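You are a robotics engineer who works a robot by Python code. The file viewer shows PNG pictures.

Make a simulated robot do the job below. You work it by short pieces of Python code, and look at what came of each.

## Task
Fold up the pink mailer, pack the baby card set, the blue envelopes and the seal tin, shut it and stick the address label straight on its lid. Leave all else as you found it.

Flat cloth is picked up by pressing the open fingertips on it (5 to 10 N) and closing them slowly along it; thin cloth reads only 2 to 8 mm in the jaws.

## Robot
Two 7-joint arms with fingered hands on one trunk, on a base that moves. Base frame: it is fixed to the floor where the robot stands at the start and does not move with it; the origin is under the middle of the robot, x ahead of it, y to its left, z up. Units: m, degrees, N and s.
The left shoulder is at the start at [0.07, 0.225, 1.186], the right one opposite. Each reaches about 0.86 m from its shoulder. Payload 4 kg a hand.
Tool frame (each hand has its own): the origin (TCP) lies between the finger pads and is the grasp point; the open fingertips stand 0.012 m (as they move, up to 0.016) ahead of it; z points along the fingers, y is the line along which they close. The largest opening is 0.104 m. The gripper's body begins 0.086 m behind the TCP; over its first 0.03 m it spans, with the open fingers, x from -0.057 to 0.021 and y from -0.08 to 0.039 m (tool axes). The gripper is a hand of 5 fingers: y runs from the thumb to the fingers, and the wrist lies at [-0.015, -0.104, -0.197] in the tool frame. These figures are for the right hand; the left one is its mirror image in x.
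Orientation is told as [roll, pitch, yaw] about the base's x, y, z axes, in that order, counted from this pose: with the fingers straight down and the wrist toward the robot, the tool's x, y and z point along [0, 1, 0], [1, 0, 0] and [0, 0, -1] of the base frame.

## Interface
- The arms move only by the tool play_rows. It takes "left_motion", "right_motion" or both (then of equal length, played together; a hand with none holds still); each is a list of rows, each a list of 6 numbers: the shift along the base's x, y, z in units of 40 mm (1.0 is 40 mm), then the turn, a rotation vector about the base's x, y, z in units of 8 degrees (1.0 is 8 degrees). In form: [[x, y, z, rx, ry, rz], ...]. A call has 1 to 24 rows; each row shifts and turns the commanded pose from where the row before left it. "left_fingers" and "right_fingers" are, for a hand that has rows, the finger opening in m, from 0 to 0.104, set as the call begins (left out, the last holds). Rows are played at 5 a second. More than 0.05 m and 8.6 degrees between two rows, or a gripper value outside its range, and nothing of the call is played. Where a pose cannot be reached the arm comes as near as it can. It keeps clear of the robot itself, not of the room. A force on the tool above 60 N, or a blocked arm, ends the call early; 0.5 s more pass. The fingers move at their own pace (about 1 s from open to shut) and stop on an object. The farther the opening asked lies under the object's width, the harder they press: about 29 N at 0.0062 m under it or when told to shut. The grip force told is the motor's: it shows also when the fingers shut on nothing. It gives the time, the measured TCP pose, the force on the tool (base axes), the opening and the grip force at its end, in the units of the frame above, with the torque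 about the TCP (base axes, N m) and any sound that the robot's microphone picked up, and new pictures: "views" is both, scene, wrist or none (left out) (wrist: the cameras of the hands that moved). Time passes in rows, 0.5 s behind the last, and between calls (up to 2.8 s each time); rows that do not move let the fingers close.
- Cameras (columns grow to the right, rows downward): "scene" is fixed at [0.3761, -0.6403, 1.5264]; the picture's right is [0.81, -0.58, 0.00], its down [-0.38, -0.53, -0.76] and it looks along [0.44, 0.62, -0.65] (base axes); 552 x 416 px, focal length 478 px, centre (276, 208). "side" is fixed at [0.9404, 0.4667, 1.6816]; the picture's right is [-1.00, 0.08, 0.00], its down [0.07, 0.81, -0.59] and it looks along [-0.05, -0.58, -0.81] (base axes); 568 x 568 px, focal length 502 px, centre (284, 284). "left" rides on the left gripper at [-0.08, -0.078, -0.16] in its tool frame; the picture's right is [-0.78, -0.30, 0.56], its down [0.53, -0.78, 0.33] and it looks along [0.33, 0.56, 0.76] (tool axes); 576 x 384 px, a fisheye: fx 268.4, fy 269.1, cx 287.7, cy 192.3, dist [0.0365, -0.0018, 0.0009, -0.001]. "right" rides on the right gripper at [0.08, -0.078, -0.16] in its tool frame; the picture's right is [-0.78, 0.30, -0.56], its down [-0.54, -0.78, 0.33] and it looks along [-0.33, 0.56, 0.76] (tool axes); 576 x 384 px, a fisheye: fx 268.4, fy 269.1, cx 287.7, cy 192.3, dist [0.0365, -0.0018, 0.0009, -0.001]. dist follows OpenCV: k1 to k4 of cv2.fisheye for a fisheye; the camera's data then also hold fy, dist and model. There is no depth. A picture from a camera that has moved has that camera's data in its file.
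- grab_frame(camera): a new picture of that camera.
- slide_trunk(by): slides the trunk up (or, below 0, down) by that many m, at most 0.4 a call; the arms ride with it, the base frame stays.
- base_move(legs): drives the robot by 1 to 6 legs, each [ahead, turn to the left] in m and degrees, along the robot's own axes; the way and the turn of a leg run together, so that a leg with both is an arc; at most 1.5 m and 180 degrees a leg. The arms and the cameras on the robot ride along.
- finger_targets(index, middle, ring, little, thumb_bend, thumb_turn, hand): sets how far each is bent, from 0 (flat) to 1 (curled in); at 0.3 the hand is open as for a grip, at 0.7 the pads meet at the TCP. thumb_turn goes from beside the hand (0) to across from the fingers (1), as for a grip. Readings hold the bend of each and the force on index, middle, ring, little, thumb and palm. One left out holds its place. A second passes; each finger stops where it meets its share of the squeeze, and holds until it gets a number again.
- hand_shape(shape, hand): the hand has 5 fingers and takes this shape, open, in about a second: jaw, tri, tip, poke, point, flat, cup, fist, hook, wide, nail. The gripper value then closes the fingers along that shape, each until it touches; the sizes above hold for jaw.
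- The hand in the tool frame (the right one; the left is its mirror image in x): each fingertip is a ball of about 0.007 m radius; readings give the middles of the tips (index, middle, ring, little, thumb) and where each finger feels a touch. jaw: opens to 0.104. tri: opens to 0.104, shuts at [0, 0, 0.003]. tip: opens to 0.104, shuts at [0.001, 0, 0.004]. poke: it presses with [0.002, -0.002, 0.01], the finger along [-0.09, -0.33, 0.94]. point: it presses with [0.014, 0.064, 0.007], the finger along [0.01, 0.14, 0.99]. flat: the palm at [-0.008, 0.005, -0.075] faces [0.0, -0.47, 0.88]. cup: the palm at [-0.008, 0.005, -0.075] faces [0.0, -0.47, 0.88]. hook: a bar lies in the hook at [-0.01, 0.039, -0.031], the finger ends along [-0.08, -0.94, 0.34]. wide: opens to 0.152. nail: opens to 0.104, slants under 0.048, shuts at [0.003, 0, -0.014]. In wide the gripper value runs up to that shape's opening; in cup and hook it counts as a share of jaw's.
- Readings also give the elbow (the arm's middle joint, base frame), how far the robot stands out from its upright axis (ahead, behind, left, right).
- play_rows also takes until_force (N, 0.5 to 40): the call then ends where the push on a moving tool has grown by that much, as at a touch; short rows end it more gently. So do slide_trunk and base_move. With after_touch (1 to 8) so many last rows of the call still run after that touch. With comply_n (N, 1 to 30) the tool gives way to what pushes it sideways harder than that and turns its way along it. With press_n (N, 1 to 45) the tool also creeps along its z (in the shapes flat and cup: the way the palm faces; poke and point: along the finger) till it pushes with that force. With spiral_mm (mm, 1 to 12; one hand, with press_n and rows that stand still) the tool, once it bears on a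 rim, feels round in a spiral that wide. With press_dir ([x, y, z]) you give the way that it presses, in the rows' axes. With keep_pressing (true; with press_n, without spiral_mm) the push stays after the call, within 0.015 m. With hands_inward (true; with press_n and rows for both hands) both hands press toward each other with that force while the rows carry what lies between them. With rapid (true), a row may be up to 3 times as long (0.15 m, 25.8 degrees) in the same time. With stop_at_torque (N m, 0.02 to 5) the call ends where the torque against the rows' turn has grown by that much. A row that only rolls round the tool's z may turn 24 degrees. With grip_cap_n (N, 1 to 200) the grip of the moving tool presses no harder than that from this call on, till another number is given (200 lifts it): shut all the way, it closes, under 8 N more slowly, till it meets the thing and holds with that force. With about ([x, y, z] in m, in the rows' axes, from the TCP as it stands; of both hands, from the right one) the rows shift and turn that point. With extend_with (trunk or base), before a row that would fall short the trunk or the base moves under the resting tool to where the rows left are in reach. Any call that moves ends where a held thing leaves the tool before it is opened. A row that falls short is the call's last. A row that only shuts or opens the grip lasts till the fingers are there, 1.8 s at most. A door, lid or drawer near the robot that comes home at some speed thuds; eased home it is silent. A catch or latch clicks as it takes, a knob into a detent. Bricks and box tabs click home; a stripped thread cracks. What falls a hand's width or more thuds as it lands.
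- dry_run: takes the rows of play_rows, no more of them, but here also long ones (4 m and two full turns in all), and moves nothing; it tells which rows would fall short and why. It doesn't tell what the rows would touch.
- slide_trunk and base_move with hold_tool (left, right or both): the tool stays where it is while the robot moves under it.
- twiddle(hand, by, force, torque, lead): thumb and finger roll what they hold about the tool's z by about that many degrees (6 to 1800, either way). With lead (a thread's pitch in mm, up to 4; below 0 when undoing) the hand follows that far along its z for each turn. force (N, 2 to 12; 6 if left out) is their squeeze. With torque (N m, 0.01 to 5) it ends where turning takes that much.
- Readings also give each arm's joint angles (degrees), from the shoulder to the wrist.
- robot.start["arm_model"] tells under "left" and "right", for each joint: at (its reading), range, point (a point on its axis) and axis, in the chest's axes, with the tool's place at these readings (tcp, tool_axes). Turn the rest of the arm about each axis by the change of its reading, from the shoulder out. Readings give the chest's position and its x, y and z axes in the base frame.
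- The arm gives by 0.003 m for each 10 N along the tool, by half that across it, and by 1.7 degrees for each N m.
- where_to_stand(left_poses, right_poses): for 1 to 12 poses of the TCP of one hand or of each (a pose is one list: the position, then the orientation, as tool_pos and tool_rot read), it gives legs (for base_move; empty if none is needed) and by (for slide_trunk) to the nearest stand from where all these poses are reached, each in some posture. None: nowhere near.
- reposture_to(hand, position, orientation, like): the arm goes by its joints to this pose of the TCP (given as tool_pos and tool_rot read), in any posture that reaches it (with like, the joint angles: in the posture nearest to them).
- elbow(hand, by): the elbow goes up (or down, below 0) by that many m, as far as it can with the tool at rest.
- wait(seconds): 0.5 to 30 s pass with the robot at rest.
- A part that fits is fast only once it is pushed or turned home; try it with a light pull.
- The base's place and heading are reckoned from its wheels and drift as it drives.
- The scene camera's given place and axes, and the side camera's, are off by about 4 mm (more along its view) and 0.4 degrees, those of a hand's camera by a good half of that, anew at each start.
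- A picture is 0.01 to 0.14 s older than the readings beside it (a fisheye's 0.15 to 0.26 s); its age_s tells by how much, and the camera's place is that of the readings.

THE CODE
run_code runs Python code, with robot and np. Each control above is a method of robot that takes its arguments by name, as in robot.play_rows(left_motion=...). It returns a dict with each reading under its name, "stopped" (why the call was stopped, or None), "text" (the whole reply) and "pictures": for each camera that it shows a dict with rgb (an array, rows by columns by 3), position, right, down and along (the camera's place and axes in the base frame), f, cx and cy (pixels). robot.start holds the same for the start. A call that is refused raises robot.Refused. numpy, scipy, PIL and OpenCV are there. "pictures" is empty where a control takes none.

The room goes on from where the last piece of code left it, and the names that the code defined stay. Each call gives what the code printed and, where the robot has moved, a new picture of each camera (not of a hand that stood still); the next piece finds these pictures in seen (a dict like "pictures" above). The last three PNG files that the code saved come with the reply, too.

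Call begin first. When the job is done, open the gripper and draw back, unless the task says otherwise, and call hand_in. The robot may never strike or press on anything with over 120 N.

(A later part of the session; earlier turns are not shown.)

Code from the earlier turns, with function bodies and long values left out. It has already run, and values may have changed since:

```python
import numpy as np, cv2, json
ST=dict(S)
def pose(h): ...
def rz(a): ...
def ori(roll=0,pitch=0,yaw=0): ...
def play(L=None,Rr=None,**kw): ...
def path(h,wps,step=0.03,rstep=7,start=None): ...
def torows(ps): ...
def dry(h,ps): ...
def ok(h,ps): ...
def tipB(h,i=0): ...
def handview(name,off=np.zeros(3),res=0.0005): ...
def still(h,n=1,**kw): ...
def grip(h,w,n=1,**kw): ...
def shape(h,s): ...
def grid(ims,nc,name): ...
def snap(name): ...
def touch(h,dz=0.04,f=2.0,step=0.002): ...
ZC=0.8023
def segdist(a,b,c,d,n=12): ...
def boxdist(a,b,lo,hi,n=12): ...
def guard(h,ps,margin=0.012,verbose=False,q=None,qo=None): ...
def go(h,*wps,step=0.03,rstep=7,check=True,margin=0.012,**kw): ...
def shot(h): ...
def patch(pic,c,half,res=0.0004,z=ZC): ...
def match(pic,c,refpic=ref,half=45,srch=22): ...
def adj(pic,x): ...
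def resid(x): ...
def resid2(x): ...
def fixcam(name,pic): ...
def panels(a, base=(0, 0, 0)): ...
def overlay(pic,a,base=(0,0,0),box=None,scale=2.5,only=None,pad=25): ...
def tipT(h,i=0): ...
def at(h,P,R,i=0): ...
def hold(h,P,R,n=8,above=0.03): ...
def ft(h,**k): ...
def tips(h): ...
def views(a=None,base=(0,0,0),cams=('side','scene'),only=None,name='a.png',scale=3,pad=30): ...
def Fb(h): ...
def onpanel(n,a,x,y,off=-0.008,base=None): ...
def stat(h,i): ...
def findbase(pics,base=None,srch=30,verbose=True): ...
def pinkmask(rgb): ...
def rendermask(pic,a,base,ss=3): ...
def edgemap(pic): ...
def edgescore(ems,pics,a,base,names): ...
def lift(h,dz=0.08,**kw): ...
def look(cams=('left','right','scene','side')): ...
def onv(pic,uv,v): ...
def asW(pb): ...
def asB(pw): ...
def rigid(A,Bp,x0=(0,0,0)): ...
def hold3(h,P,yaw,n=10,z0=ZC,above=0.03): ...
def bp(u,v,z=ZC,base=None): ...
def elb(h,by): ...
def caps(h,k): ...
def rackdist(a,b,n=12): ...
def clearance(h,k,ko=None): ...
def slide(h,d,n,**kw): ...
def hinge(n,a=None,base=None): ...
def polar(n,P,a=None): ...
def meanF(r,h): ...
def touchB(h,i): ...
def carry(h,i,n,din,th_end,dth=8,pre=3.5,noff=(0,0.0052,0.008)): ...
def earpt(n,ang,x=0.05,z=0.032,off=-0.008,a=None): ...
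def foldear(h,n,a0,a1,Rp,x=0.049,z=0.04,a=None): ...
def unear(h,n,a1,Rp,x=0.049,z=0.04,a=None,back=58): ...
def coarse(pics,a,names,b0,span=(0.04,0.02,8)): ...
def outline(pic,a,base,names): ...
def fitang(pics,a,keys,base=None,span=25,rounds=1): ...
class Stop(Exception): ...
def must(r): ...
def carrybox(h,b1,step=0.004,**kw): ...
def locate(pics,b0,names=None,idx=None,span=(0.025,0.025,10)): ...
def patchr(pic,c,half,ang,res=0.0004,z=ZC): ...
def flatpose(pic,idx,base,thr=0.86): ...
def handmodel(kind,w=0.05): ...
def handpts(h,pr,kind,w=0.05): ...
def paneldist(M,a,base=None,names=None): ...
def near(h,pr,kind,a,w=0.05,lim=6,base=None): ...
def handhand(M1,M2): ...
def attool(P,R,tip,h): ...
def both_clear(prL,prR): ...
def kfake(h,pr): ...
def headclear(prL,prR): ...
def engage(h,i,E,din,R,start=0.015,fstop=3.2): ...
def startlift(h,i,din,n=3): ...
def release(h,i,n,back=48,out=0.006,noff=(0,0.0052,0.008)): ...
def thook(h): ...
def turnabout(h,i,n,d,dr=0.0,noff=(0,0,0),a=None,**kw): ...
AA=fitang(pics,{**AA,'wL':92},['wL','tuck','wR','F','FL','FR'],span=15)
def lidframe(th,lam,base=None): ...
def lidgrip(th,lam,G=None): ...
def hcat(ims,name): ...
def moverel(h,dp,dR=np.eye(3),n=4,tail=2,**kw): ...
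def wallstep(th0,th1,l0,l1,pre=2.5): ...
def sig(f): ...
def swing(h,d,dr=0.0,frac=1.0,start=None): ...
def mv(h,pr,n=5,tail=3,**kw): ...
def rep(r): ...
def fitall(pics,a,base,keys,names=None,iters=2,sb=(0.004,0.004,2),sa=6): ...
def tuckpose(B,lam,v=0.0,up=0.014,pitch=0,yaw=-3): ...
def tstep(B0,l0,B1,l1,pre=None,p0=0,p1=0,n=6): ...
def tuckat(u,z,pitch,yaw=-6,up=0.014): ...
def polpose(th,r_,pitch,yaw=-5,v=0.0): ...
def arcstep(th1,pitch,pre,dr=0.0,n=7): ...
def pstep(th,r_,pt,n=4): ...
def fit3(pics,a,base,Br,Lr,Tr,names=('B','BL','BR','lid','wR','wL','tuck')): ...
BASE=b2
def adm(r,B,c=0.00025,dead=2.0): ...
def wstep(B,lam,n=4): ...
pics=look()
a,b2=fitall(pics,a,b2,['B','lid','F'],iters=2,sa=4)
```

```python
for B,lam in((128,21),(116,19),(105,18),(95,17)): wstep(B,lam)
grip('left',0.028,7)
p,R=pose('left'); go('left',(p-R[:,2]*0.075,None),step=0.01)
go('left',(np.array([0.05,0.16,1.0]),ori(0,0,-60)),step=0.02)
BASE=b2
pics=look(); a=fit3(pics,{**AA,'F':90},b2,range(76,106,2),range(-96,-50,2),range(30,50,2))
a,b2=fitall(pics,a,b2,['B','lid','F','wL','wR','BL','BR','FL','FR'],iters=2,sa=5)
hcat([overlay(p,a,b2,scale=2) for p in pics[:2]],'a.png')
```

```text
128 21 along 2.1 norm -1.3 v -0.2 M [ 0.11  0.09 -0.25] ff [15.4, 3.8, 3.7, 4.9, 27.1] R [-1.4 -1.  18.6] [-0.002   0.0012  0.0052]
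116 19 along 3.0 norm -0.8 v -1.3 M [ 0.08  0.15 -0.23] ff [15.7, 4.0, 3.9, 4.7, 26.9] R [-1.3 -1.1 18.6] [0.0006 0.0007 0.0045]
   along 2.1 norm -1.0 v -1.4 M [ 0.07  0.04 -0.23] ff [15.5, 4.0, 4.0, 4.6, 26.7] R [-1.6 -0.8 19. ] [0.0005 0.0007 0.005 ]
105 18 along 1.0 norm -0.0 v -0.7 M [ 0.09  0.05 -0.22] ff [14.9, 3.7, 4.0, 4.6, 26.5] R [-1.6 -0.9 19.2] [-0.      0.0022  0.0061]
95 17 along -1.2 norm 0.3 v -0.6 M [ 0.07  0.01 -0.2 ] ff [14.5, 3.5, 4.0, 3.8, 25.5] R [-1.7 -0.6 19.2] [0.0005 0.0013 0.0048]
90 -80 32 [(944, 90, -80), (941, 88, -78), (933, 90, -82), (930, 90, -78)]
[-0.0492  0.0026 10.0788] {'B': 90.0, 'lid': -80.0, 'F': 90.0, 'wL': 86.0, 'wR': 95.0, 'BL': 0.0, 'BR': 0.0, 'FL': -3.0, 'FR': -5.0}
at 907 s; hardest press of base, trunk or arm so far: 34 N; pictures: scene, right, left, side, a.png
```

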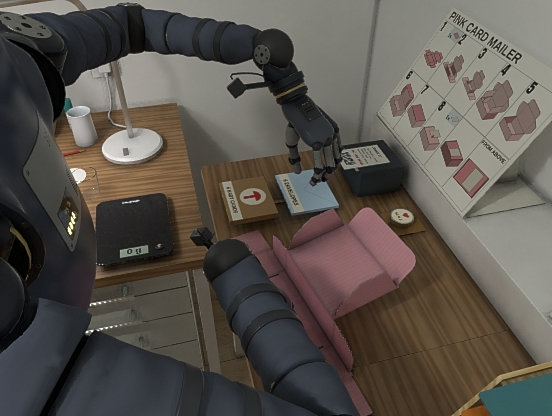

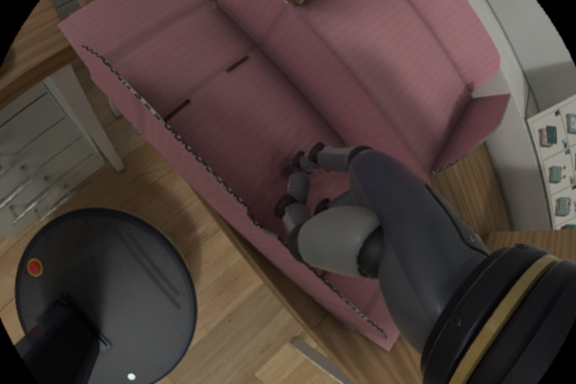

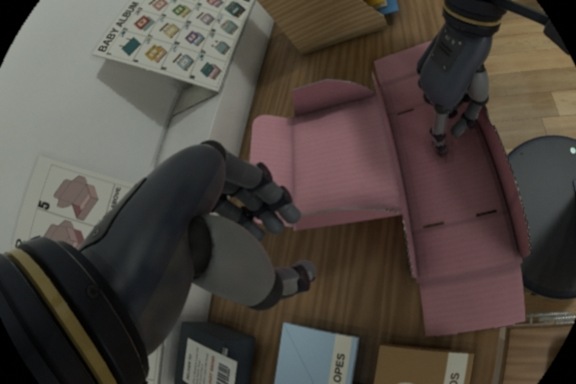

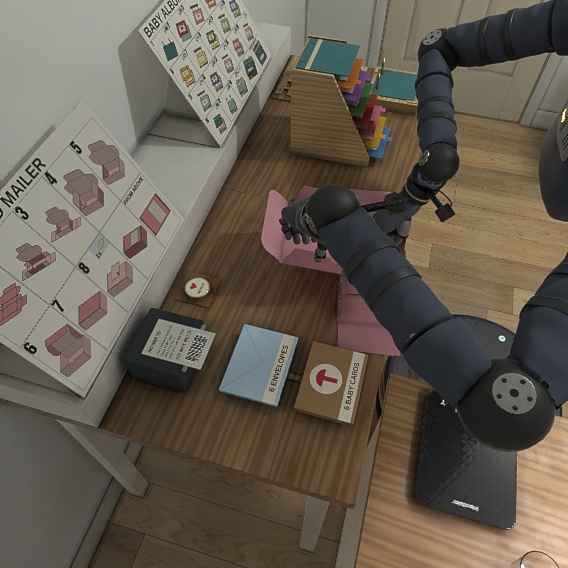

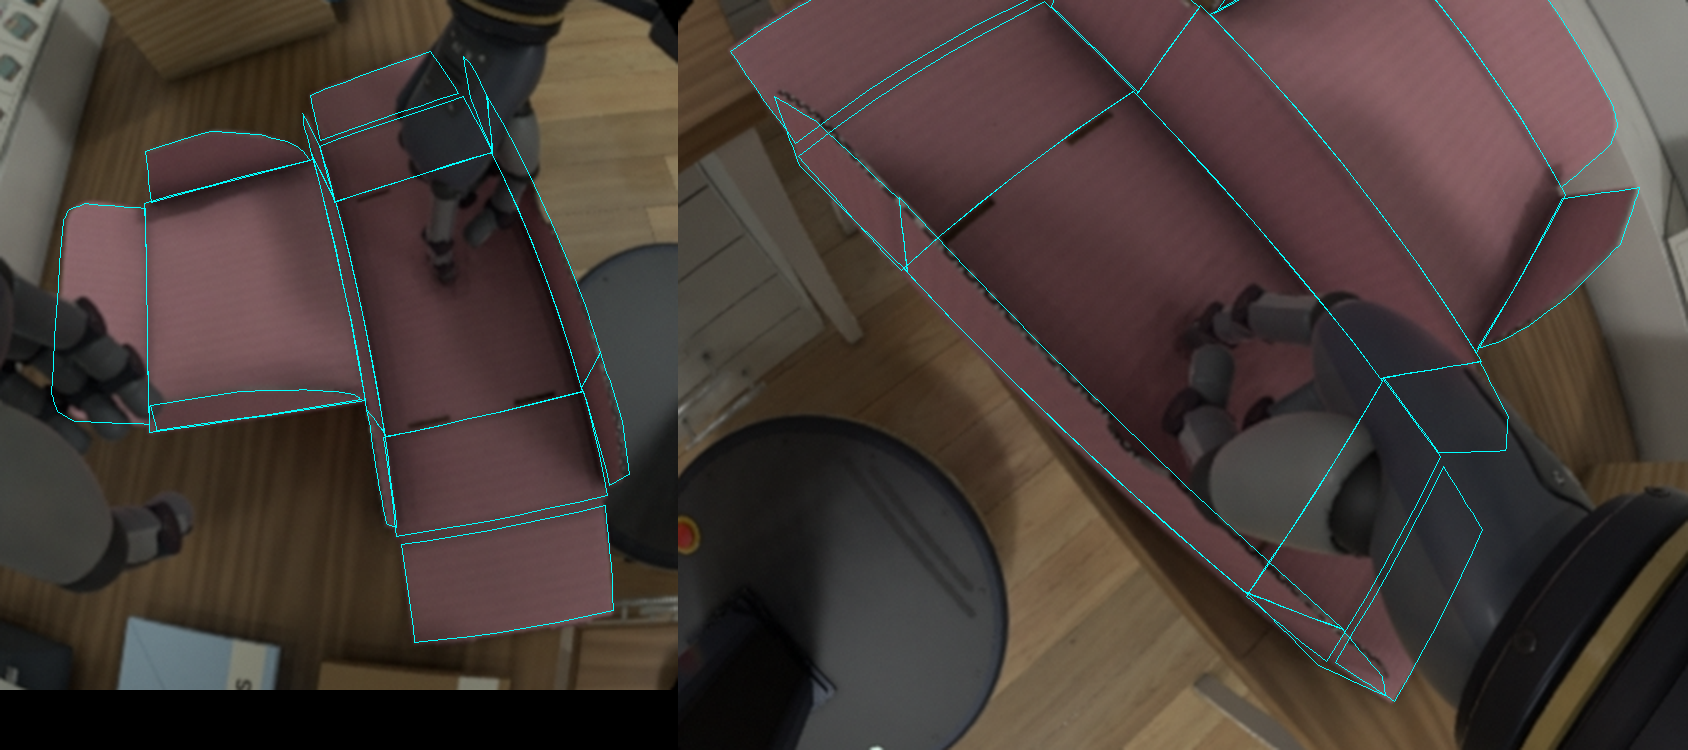

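```python
BASE=b2; AA.update({'B':90,'lid':-80,'tuck':34,'wL':86,'wR':95,'F':90,'FL':0,'FR':0,'BL':0,'BR':0}); Qb=rz(BASE[2]); tB,RmB=hinge('B'); axB=-RmB[:,1]
shape('left','point'); tips('left'); tips('right')
TP=(13,62,0)
def holdpose(h,u,v,pitch,yaw,roll=0): 
    R=rz(BASE[2]+yaw)@ori(roll,pitch,0); return attool(bp(u,v,ZC+0.006),R,TP,h)
def earcheck(h,n,R,prO,x=0.042,z=0.044,angs=(-12,30,60,90,128)):
    oh='left' if h=='right' else 'right'
    for e in angs:
        pr=attool(earpt(n,e,x,z),R,TP,h); prs=(pr,prO) if h=='left' else (prO,pr)
        print(n,e,both_clear(*prs)[:4],near(h,pr,'point',{**AA,n:e},lim=6),handhand(handpts(h,pr,'point'),handpts(oh,prO,'point')),near(oh,prO,'point',{**AA,n:e},lim=4))
prO=holdpose('right',-0.008,-0.012,19,12)
for yaw in(-45,):
    earcheck('left','FL',rz(BASE[2]+yaw)@ori(0,12,0),prO)
prO=holdpose('right',0.0555,-0.012,22,0)
for yaw in(-45,-70):
    earcheck('left','BL',rz(BASE[2]+yaw)@ori(0,12,0),prO)
```

```text
left [0.27, 0.96, 0.98, 0.96, 0.91, 0.51] [[-14, 65, -1], [10, -8, -52], [25, -10, -60], [38, -10, -61], [-16, 39, -25]]
right [0.29, 1.0, 1.0, 1.0, 0.99, 0.87] [[14, 62, 0], [-9, -7, -57], [-25, -10, -61], [-37, -10, -67], [16, 31, -27]]
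FL -12 (79, ('palm', 'table'), np.float64(0.0297), np.float64(0.0)) {'FL': (np.float64(-1.6), 'I2.0')} 134 {'base': (np.float64(-1.5), 'I3.0'), 'F': (np.float64(3.8), 'T1.5')}
FL 30 (79, ('palm', 'table'), np.float64(0.0), np.float64(0.0)) {'FL': (np.float64(-0.5), 'I3.0')} 131 {'base': (np.float64(-1.5), 'I3.0'), 'F': (np.float64(3.8), 'T1.5')}
FL 60 (62, ('cam', 'right cam'), np.float64(0.0), np.float64(0.0)) {'FL': (np.float64(-0.5), 'I3.0')} 119 {'base': (np.float64(-1.5), 'I3.0'), 'F': (np.float64(3.8), 'T1.5')}
FL 90 (39, ('cam', 'right cam'), np.float64(0.0), np.float64(0.0)) {'FL': (np.float64(-0.5), 'I3.0')} 99 {'base': (np.float64(-1.5), 'I3.0'), 'F': (np.float64(3.8), 'T1.5')}
FL 128 (17, ('cam', 'right cam'), np.float64(0.0), np.float64(0.0)) {'FL': (np.float64(-0.5), 'I3.0')} 71 {'base': (np.float64(-1.5), 'I3.0'), 'F': (np.float64(3.8), 'T1.5')}
BL -12 (46, ('cam', 'right cam'), np.float64(0.0001), np.float64(0.0)) {'BL': (np.float64(-1.3), 'I2.0')} 133 {'base': (np.float64(-1.5), 'I3.0'), 'B': (np.float64(-1.1), 'I1.0'), 'lid': (np.float64(-0.7), 'I0.7')}
BL 30 (57, ('cam', 'right cam'), np.float64(0.0), np.float64(0.0)) {'BL': (np.float64(-0.5), 'I3.0')} 126 {'base': (np.float64(-1.5), 'I3.0'), 'B': (np.float64(-1.1), 'I1.0'), 'lid': (np.float64(-0.7), 'I0.7')}
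BL 60 (57, ('cam', 'right cam'), np.float64(0.0001), np.float64(0.0)) {'BL': (np.float64(-0.5), 'I3.0')} 111 {'base': (np.float64(-1.5), 'I3.0'), 'B': (np.float64(-1.1), 'I1.0'), 'lid': (np.float64(-0.7), 'I0.7')}
BL 90 (49, ('cam', 'right cam'), np.float64(0.0), np.float64(0.0)) {'BL': (np.float64(-0.5), 'I3.0')} 91 {'base': (np.float64(-1.5), 'I3.0'), 'B': (np.float64(-1.1), 'I1.0'), 'lid': (np.float64(-0.7), 'I0.7')}
BL 128 (31, ('cam', 'right cam'), np.float64(0.0), np.float64(0.0)) {'BL': (np.float64(-0.5), 'I3.0')} 63 {'base': (np.float64(-1.5), 'I3.0'), 'B': (np.float64(-1.1), 'I1.0'), 'lid': (np.float64(-0.7), 'I0.7')}
BL -12 (79, ('palm', 'table'), np.float64(0.0), np.float64(0.0)) {'BL': (np.float64(-0.5), 'I3.0')} 133 {'base': (np.float64(-1.5), 'I3.0'), 'B': (np.float64(-1.1), 'I1.0'), 'lid': (np.float64(-0.7), 'I0.7')}
BL 30 (79, ('palm', 'table'), np.float64(0.0), np.float64(0.0)) {'BL': (np.float64(-0.5), 'I3.0')} 126 {'base': (np.float64(-1.5), 'I3.0'), 'B': (np.float64(-1.1), 'I1.0'), 'lid': (np.float64(-0.7), 'I0.7')}
BL 60 (79, ('palm', 'table'), np.float64(0.0), np.float64(0.0)) {'BL': (np.float64(-0.5), 'I3.0')} 111 {'base': (np.float64(-1.5), 'I3.0'), 'B': (np.float64(-1.1), 'I1.0'), 'lid': (np.float64(-0.7), 'I0.7')}
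BL 90 (63, ('palm', 'right cam'), np.float64(0.0), np.float64(0.0)) {'BL': (np.float64(-0.5), 'I3.0')} 91 {'base': (np.float64(-1.5), 'I3.0'), 'B': (np.float64(-1.1), 'I1.0'), 'lid': (np.float64(-0.7), 'I0.7')}
BL 128 (45, ('palm', 'right cam'), np.float64(0.0), np.float64(0.0)) {'BL': (np.float64(-0.6), 'I2.0')} 63 {'base': (np.float64(-1.5), 'I3.0'), 'B': (np.float64(-1.1), 'I1.0'), 'lid': (np.float64(-0.7), 'I0.7')}
at 909 s; hardest press of base, trunk or arm so far: 34 N; pictures: scene, left, side
```

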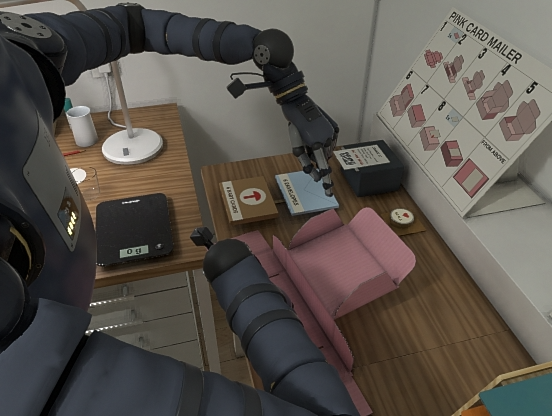

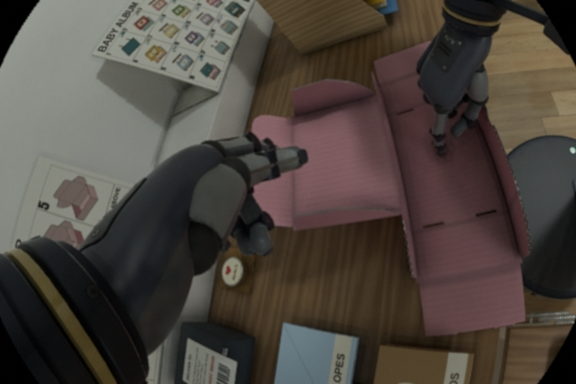

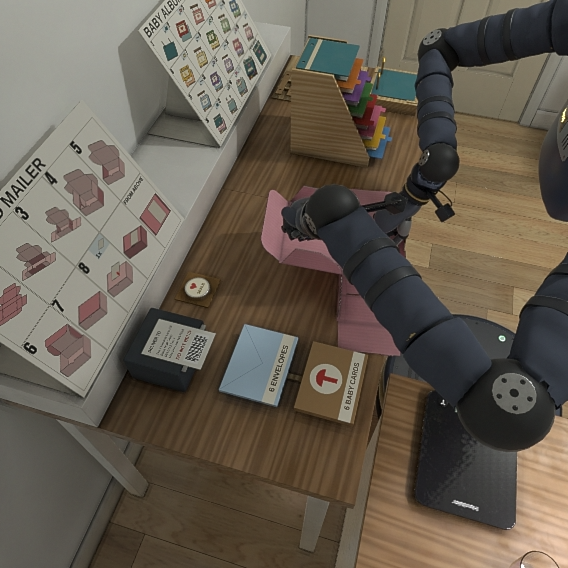

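```python
def rehold(h,pr,n=14,up=0.006):
    p,R=pose(h); go(h,(p+[0,0,up+0.003],None),step=0.004); go(h,(pr[0]+[0,0,up],pr[1]),step=0.004,rstep=3,margin=0.005)
    r=still(h,10,press_n=n,press_dir=[0,0,-1],keep_pressing=True); print('hold',np.round(Qb.T@(tipB(h)-np.array([*BASE[:2],0])),4),Fb(h),ST[h+'_finger forces'])
rehold('right',holdpose('right',-0.014,-0.02,19,12))
RL=rz(BASE[2]-68)@ori(0,15,0); earcheck('left','FL',RL,pose('right'))
pics=look(); a,b2=fitall(pics,AA,BASE,['B','lid','F'],iters=2,sa=5)
hcat([overlay(p,a,b2,scale=2) for p in pics[:2]],'a.png')
```

```text
hold [-0.0149 -0.0188  0.808 ] [-2.4 -3.6 15.2] [15.2, 0.1, 0.1, 0.0, 0.3, 0.1]
FL -12 (79, ('palm', 'table'), np.float64(0.0), np.float64(0.0)) {'FL': (np.float64(-2.9), 'I2.0')} 139 {'base': (np.float64(-1.0), 'I3.0'), 'F': (np.float64(-1.8), 'T1.7')}
FL 30 (79, ('palm', 'table'), np.float64(0.0001), np.float64(0.0)) {'FL': (np.float64(-1.5), 'I2.0')} 137 {'base': (np.float64(-1.0), 'I3.0'), 'F': (np.float64(-1.8), 'T1.7')}
FL 60 (79, ('palm', 'table'), np.float64(0.0), np.float64(0.0)) {'FL': (np.float64(-0.5), 'I3.0')} 126 {'base': (np.float64(-1.0), 'I3.0'), 'F': (np.float64(-1.8), 'T1.7')}
FL 90 (76, ('cam', 'right cam'), np.float64(0.0), np.float64(0.0)) {'FL': (np.float64(-0.5), 'I3.0')} 106 {'base': (np.float64(-1.0), 'I3.0'), 'F': (np.float64(-1.8), 'T1.7')}
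FL 128 (48, ('cam', 'right cam'), np.float64(0.0), np.float64(0.0)) {'FL': (np.float64(-0.5), 'I3.0')} 78 {'base': (np.float64(-1.0), 'I3.0'), 'F': (np.float64(-1.8), 'T1.7')}
[-0.0537  0.0006 10.3288] {'B': 90.0, 'lid': -80.0, 'F': 86.0}
at 914 s; hardest press of base, trunk or arm so far: 34 N; pictures: scene, right, side, a.png
```

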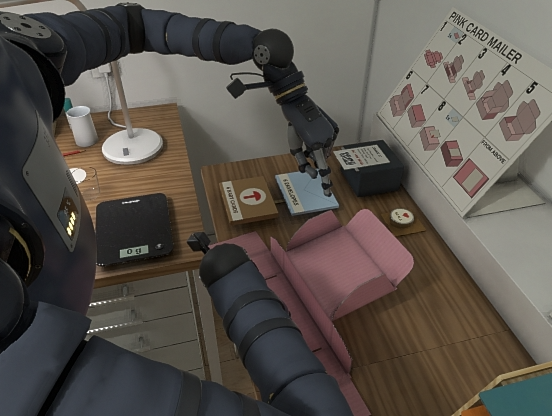

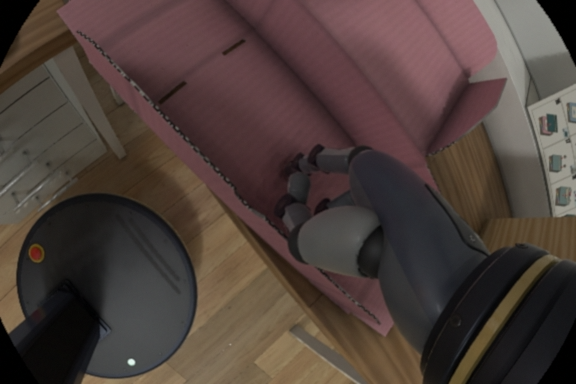

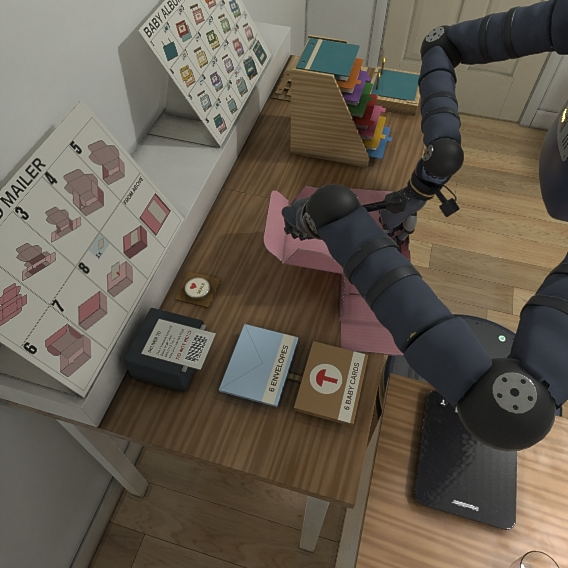

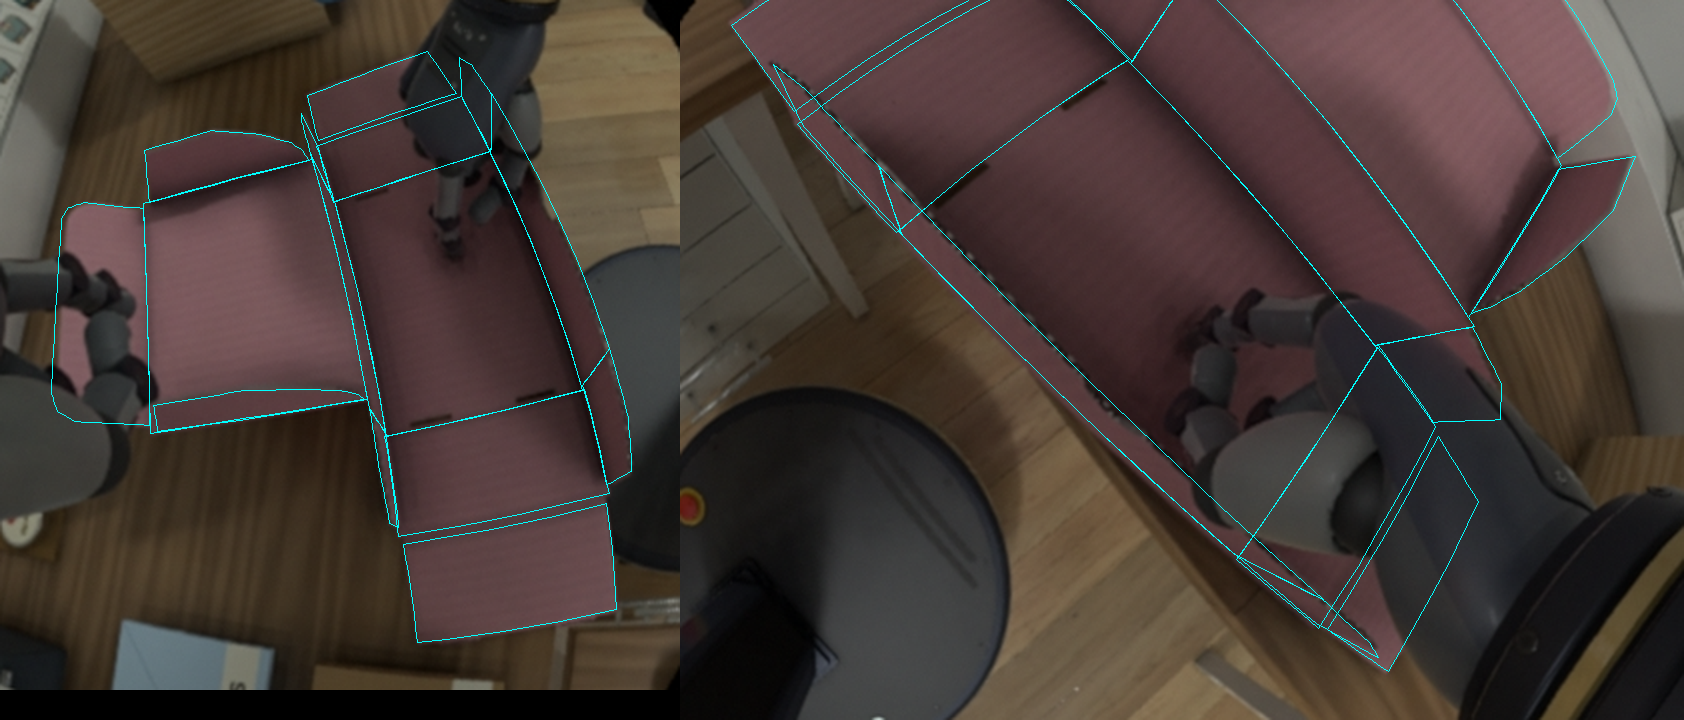

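```python
def setbase(b):
    global BASE,Qb,tB,RmB,axB
    BASE=tuple(float(x) for x in b); Qb=rz(BASE[2]); tB,RmB=hinge('B'); axB=-RmB[:,1]
setbase(b2); AA['F']=86
def ear(h,n,R,a0=0,a1=126,x=0.043,z=0.043,lim=3.5):
    P=earpt(n,a0-14,x,z)
    go(h,at(h,P+[0,0,0.05],R),step=0.025); must(go(h,at(h,P,R),step=0.01,until_force=2.5))
    angs=np.linspace(a0,a1,int(np.ceil((a1-a0)/9))+1)
    for seg in np.array_split(angs,5):
        ps=path(h,[at(h,earpt(n,e,x,z),R) for e in seg],0.005,5); assert guard(h,ps,0.005)
        r=must(play(**{('L' if h=='left' else 'Rr'):torows(ps)+[[0]*6]*3})); F=meanF(r,h)
        print(round(seg[-1]),np.round(F@Qb,1),ST[h+'_finger forces'][:5],ST[('left' if h=='right' else 'right')+'_finger forces'][:5])
        if ST[h+'_finger forces'][0]>lim: raise Stop('ear force')
def earback(h,n,R,a1=126,x=0.043,z=0.043,back=58):
    go(h,*[at(h,earpt(n,e,x,z),R) for e in np.linspace(a1-10,a1-back,5)],step=0.006,margin=0.005); lift(h,0.05)
ear('left','FL',RL)
pics=look(); a=fitang(pics,{**AA,'FL':126},['FL','F'],span=12)
hcat([overlay(p,a,BASE,scale=2) for p in pics[:2]],'a.png')
```

```text
DRY: left hand would fall short: row 10, 11 (row 10: joint 4 at its end (1 is at the shoulder); short by 0.013 m and 1.0 degrees; the last pose is in reach with the trunk moved by 0.05 m; with extend_with the robot looks for a place from which the rows are in reach)
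left fingertips at the last pose, as now bent (base frame): [[0.621, -0.065, 0.893], [0.636, -0.009, 0.967], [0.65, -0.004, 0.971], [0.662, -0.004, 0.976], [0.614, -0.042, 0.927]]
Traceback (most recent call last):
  File "code118", line 17, in <module>
    ear('left','FL',RL)
    ~~~^^^^^^^^^^^^^^^^
  File "code118", line 8, in ear
    go(h,at(h,P+[0,0,0.05],R),step=0.025); must(go(h,at(h,P,R),step=0.01,until_force=2.5))
    ~~^^^^^^^^^^^^^^^^^^^^^^^^^^^^^^^^^^^
  File "code37", line 32, in go
    if check and not (guard(h,ps,margin) and ok(h,ps)): raise RuntimeError('not reachable or too close')
                                                        ^^^^^^^^^^^^^^^^^^^^^^^^^^^^^^^^^^^^^^^^^^^^^^^^
RuntimeError: not reachable or too close
at 914 s; hardest press of base, trunk or arm so far: 34 N; pictures: scene, side
```

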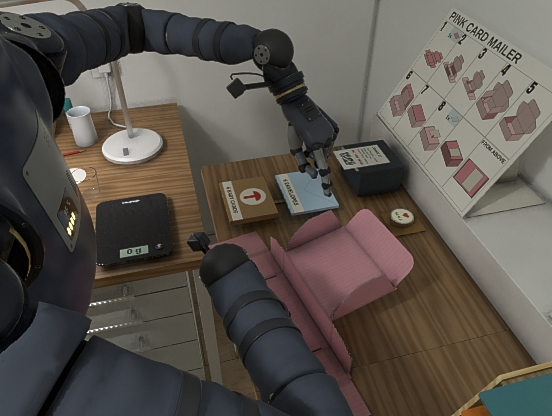

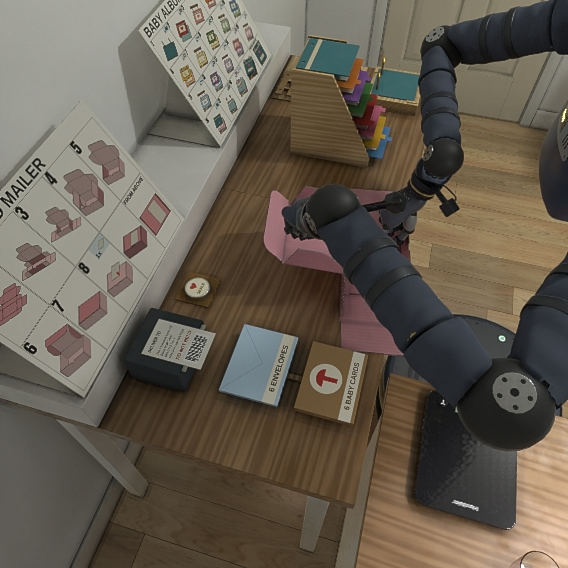

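```python
for yaw,pt,rl in((-85,12,0),(-95,12,0),(-105,12,0),(-95,12,5)):
    R=rz(BASE[2]+yaw)@ori(rl,pt,0); P=earpt('FL',-14,0.043,0.043)
    ps=path('left',[at('left',P+[0,0,0.04],R),at('left',P,R)]+[at('left',earpt('FL',e,0.043,0.043),R) for e in(30,60,90,126)],0.03,7)
    print(yaw,rl,guard('left',ps,verbose=True),dry('left',ps)[:100]); print([near('left',at('left',earpt('FL',e,0.043,0.043),R),'point',{**AA,'FL':e},lim=5) for e in(0,60,126)])
```

```text
clearance 0.082 ('palm', 'right cam', 16) of 17 err 0.0000 q [ 46  63 -79 127  63 -55 -12] elb [-0.25  0.46  1.14]
-85 0 True every row is in reach
left fingertips at the last pose, as now bent (base frame): [[0.666, -0.134, 0
[{'FL': (np.float64(-4.3), 'I2.0')}, {'FL': (np.float64(0.1), 'I3.0')}, {'FL': (np.float64(1.4), 'I3.0')}]
clearance 0.083 ('palm', 'right cam', 15) of 16 err 0.0000 q [ 48  61 -78 123  70 -57 -26] elb [-0.23  0.45  1.14]
-95 0 True every row is in reach
left fingertips at the last pose, as now bent (base frame): [[0.666, -0.134, 0
[{'FL': (np.float64(-4.9), 'I2.0')}, {'FL': (np.float64(-0.4), 'I2.0')}, {'FL': (np.float64(1.3), 'I3.0')}]
clearance 0.083 ('palm', 'right cam', 8) of 16 err 0.0000 q [ 50  58 -78 119  76 -60 -39] elb [-0.22  0.45  1.14]
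-105 0 True every row is in reach
left fingertips at the last pose, as now bent (base frame): [[0.667, -0.135, 0
[{'FL': (np.float64(-5.4), 'I2.0')}, {'FL': (np.float64(-1.1), 'I2.0')}, {'FL': (np.float64(1.2), 'I3.0')}]
clearance 0.078 ('palm', 'right cam', 15) of 16 err 0.0000 q [ 47  62 -79 127  63 -55 -24] elb [-0.24  0.46  1.14]
-95 5 True every row is in reach
left fingertips at the last pose, as now bent (base frame): [[0.666, -0.134, 0
[{'FL': (np.float64(-3.7), 'I2.0')}, {'FL': (np.float64(-0.2), 'I3.0')}, {'FL': (np.float64(1.3), 'I3.0')}]
at 914 s; hardest press of base, trunk or arm so far: 34 N; pictures: scene, side
```

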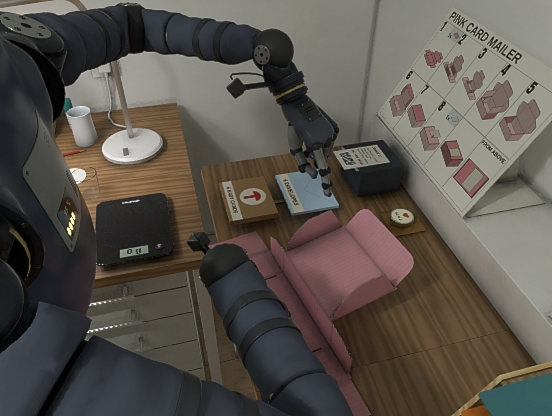

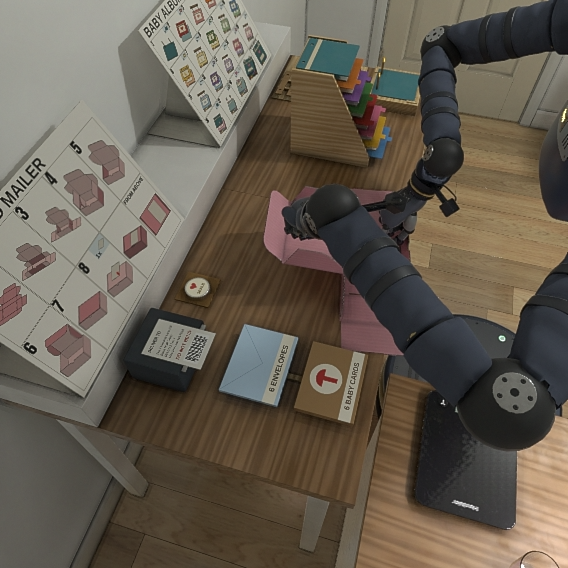

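```python
RL=rz(BASE[2]-88)@ori(3,12,0)
ear('left','FL',RL,a0=-7,a1=127)
pics=look(); a=fitang(pics,{**AA,'FL':126},['FL','F'],span=12)
hcat([overlay(p,a,BASE,scale=2) for p in pics[:2]],'a.png')
```

```text
20 [-1.  -0.  -0.1] [0.6, 0.0, 0.1, 0.0, 0.0] [12.7, 0.0, 0.1, 0.0, 1.4]
47 [-0.7  0.7  0. ] [0.7, 0.0, 0.0, 0.0, 0.1] [13.7, 0.1, 0.0, 0.0, 0.6]
73 [0.  0.5 0.3] [0.7, 0.1, 0.0, 0.0, 0.1] [13.9, 0.0, 0.0, 0.0, 0.4]
100 [-0.1  0.2 -0.2] [0.3, 0.1, 0.1, 0.0, 0.1] [14.0, 0.0, 0.1, 0.1, 0.2]
127 [-0.1  0.8  0. ] [0.5, 0.1, 0.0, 0.1, 0.0] [13.0, 0.0, 0.0, 0.0, 0.0]
{'FL': 132.0, 'F': 84.0}
at 931 s; hardest press of base, trunk or arm so far: 34 N; pictures: scene, left, side, a.png
```

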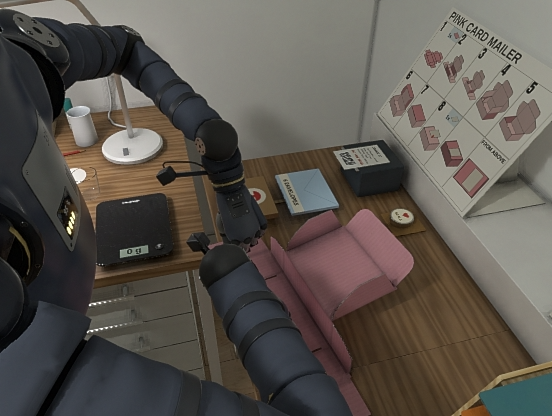

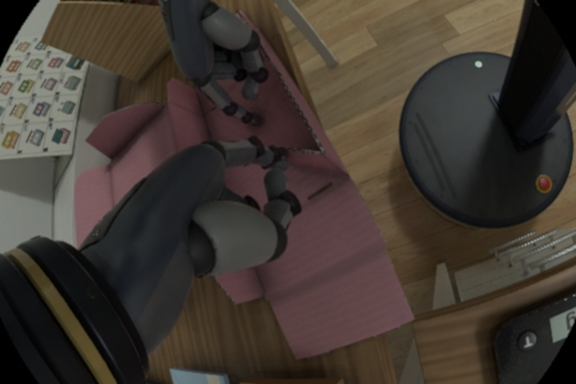

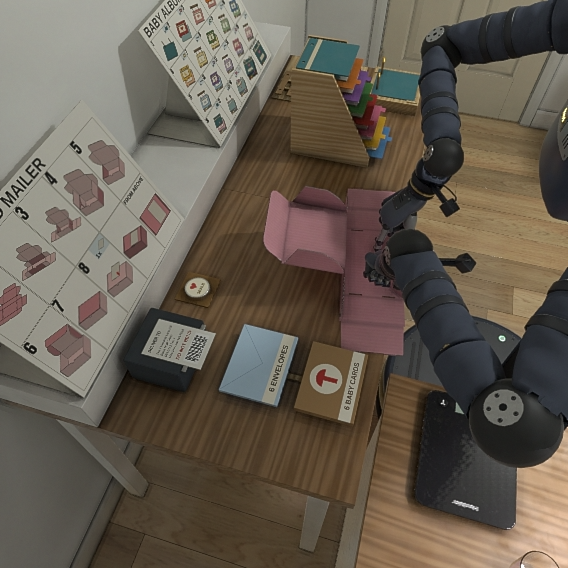

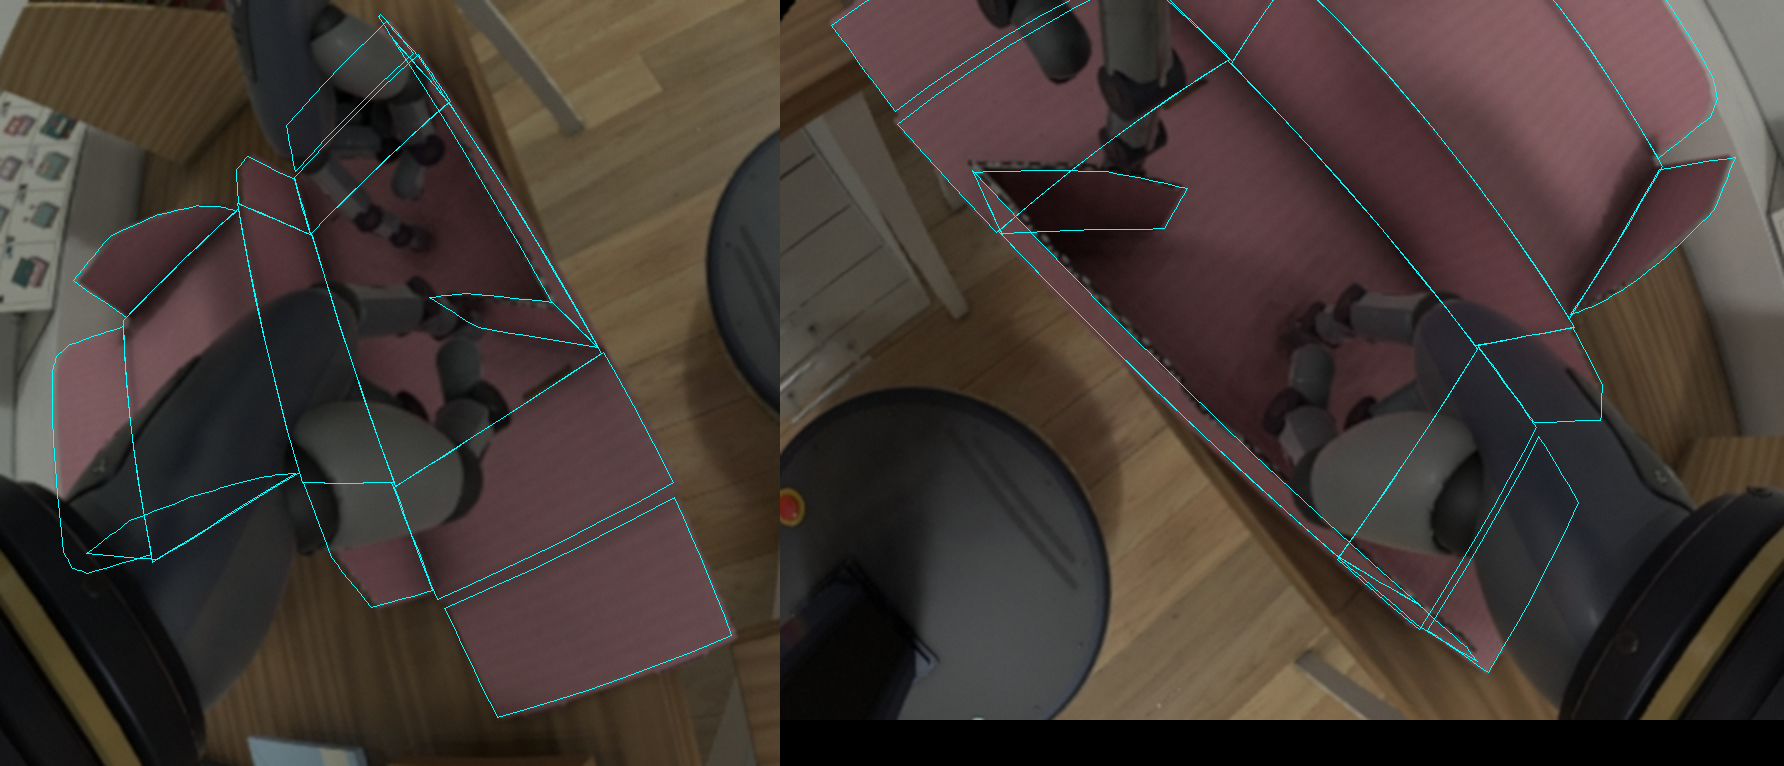

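```python
earback('left','FL',RL,127)
pics=look(); a=fitang(pics,{**AA,'FL':90},['FL','F'],span=14,rounds=2); AA.update(a)
hcat([overlay(p,a,BASE,scale=2) for p in pics[:2]],'a.png')
```

```text
{'FL': 93.0, 'F': 85.0}
at 935 s; hardest press of base, trunk or arm so far: 34 N; pictures: scene, right, left, side, a.png
```

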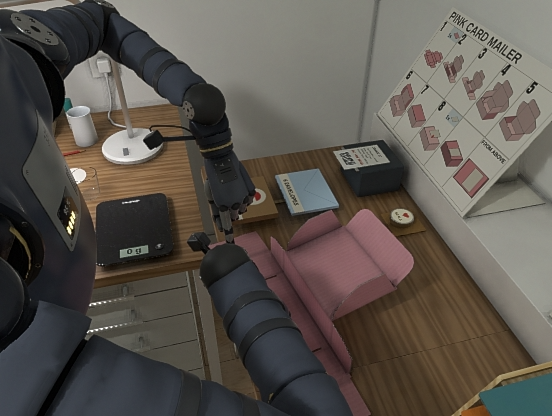

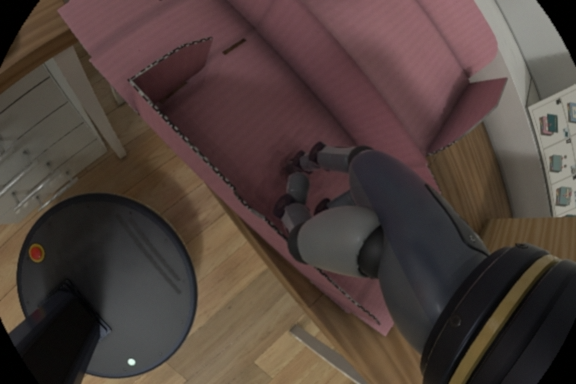

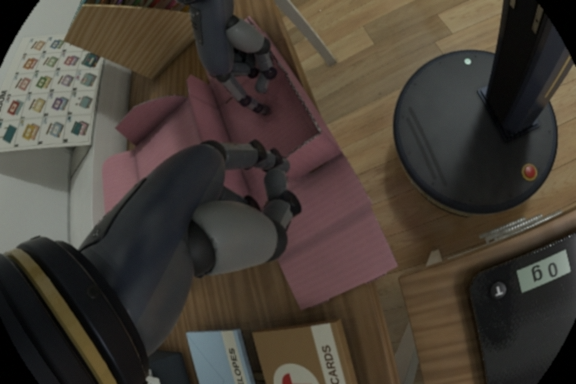

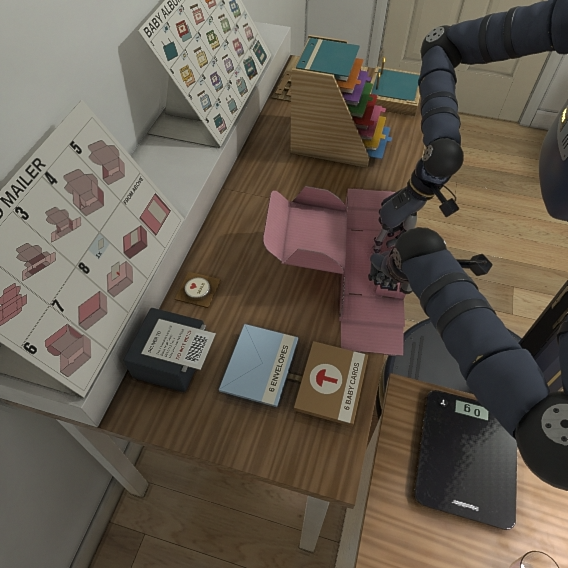

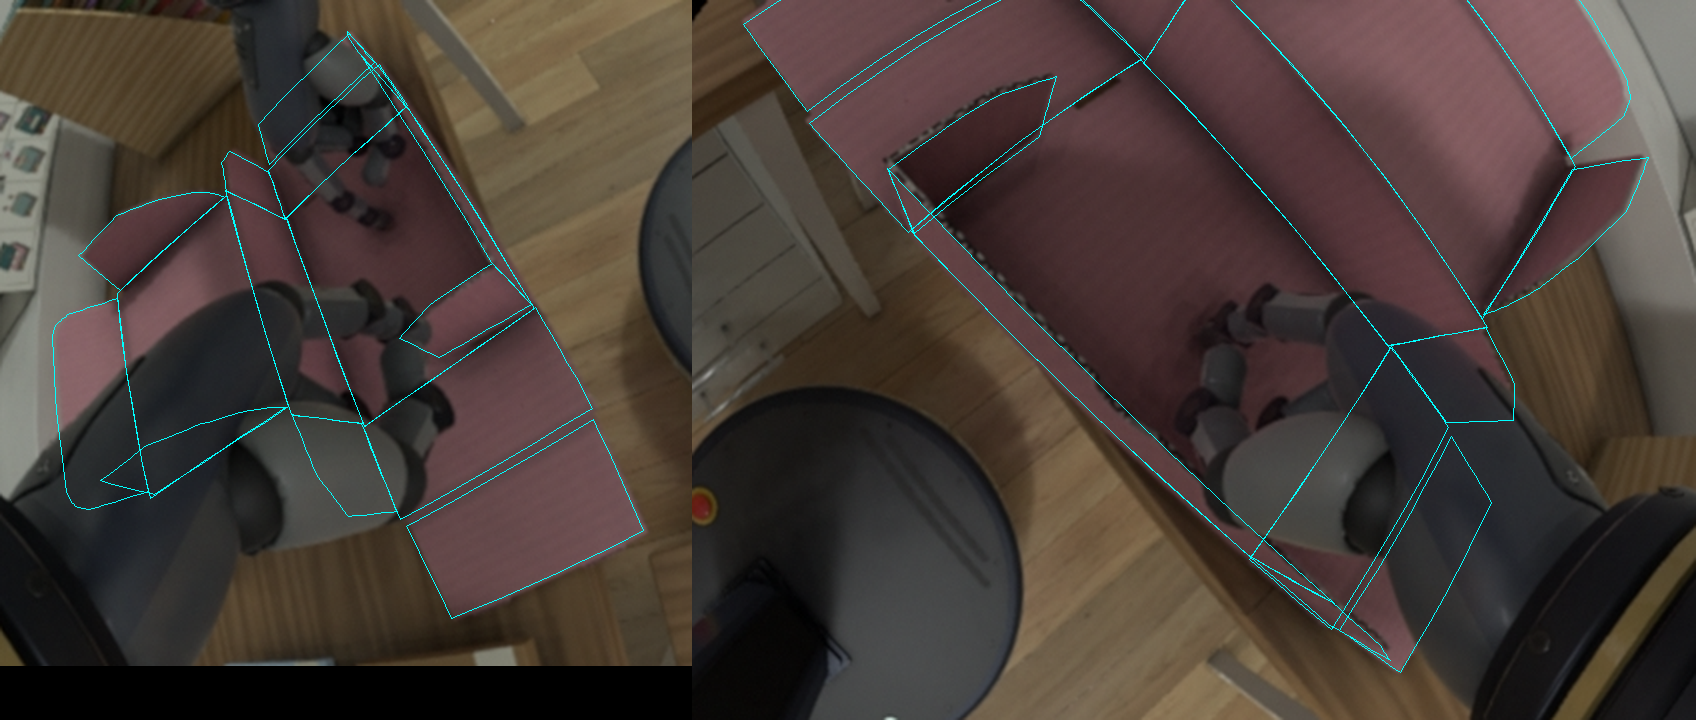

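```python
go('left',(pose('left')[0]+[0.06,0.03,0.04],None))
p,R=pose('right'); go('right',(p+[0,0,0.008],None),step=0.004)
pr=holdpose('right',0.03,-0.005,22,0); go('right',(pr[0]+[0,0,0.005],pr[1]),step=0.008,rstep=3)
pr=holdpose('right',0.0555+0.017,-0.005,22,0); must(go('right',(pr[0]+[0,0,0.005],pr[1]),step=0.003,until_force=2.5))
r=still('right',10,press_n=12,press_dir=[0,0,-1],keep_pressing=True); stat('right',0)
AA['F']=88
pics=look(); a,b2=fitall(pics,AA,(BASE[0]+0.014,BASE[1]+0.0025,BASE[2]),['B','lid','F','FL'],iters=4,sb=(0.006,0.005,3),sa=5)
hcat([overlay(p,a,b2,scale=2) for p in pics[:2]],'a.png')
```

```text
right [0.0194 0.0109 0.8085] [-1.9 -1.8 10.7] [11.5, 0.0, 0.0, 0.0, 0.0, 0.0]
[-0.0337 -0.0019 17.8288] {'B': 85.0, 'lid': -83.0, 'F': 90.0, 'FL': 92.0}
at 945 s; hardest press of base, trunk or arm so far: 34 N; pictures: scene, right, left, side, a.png
```

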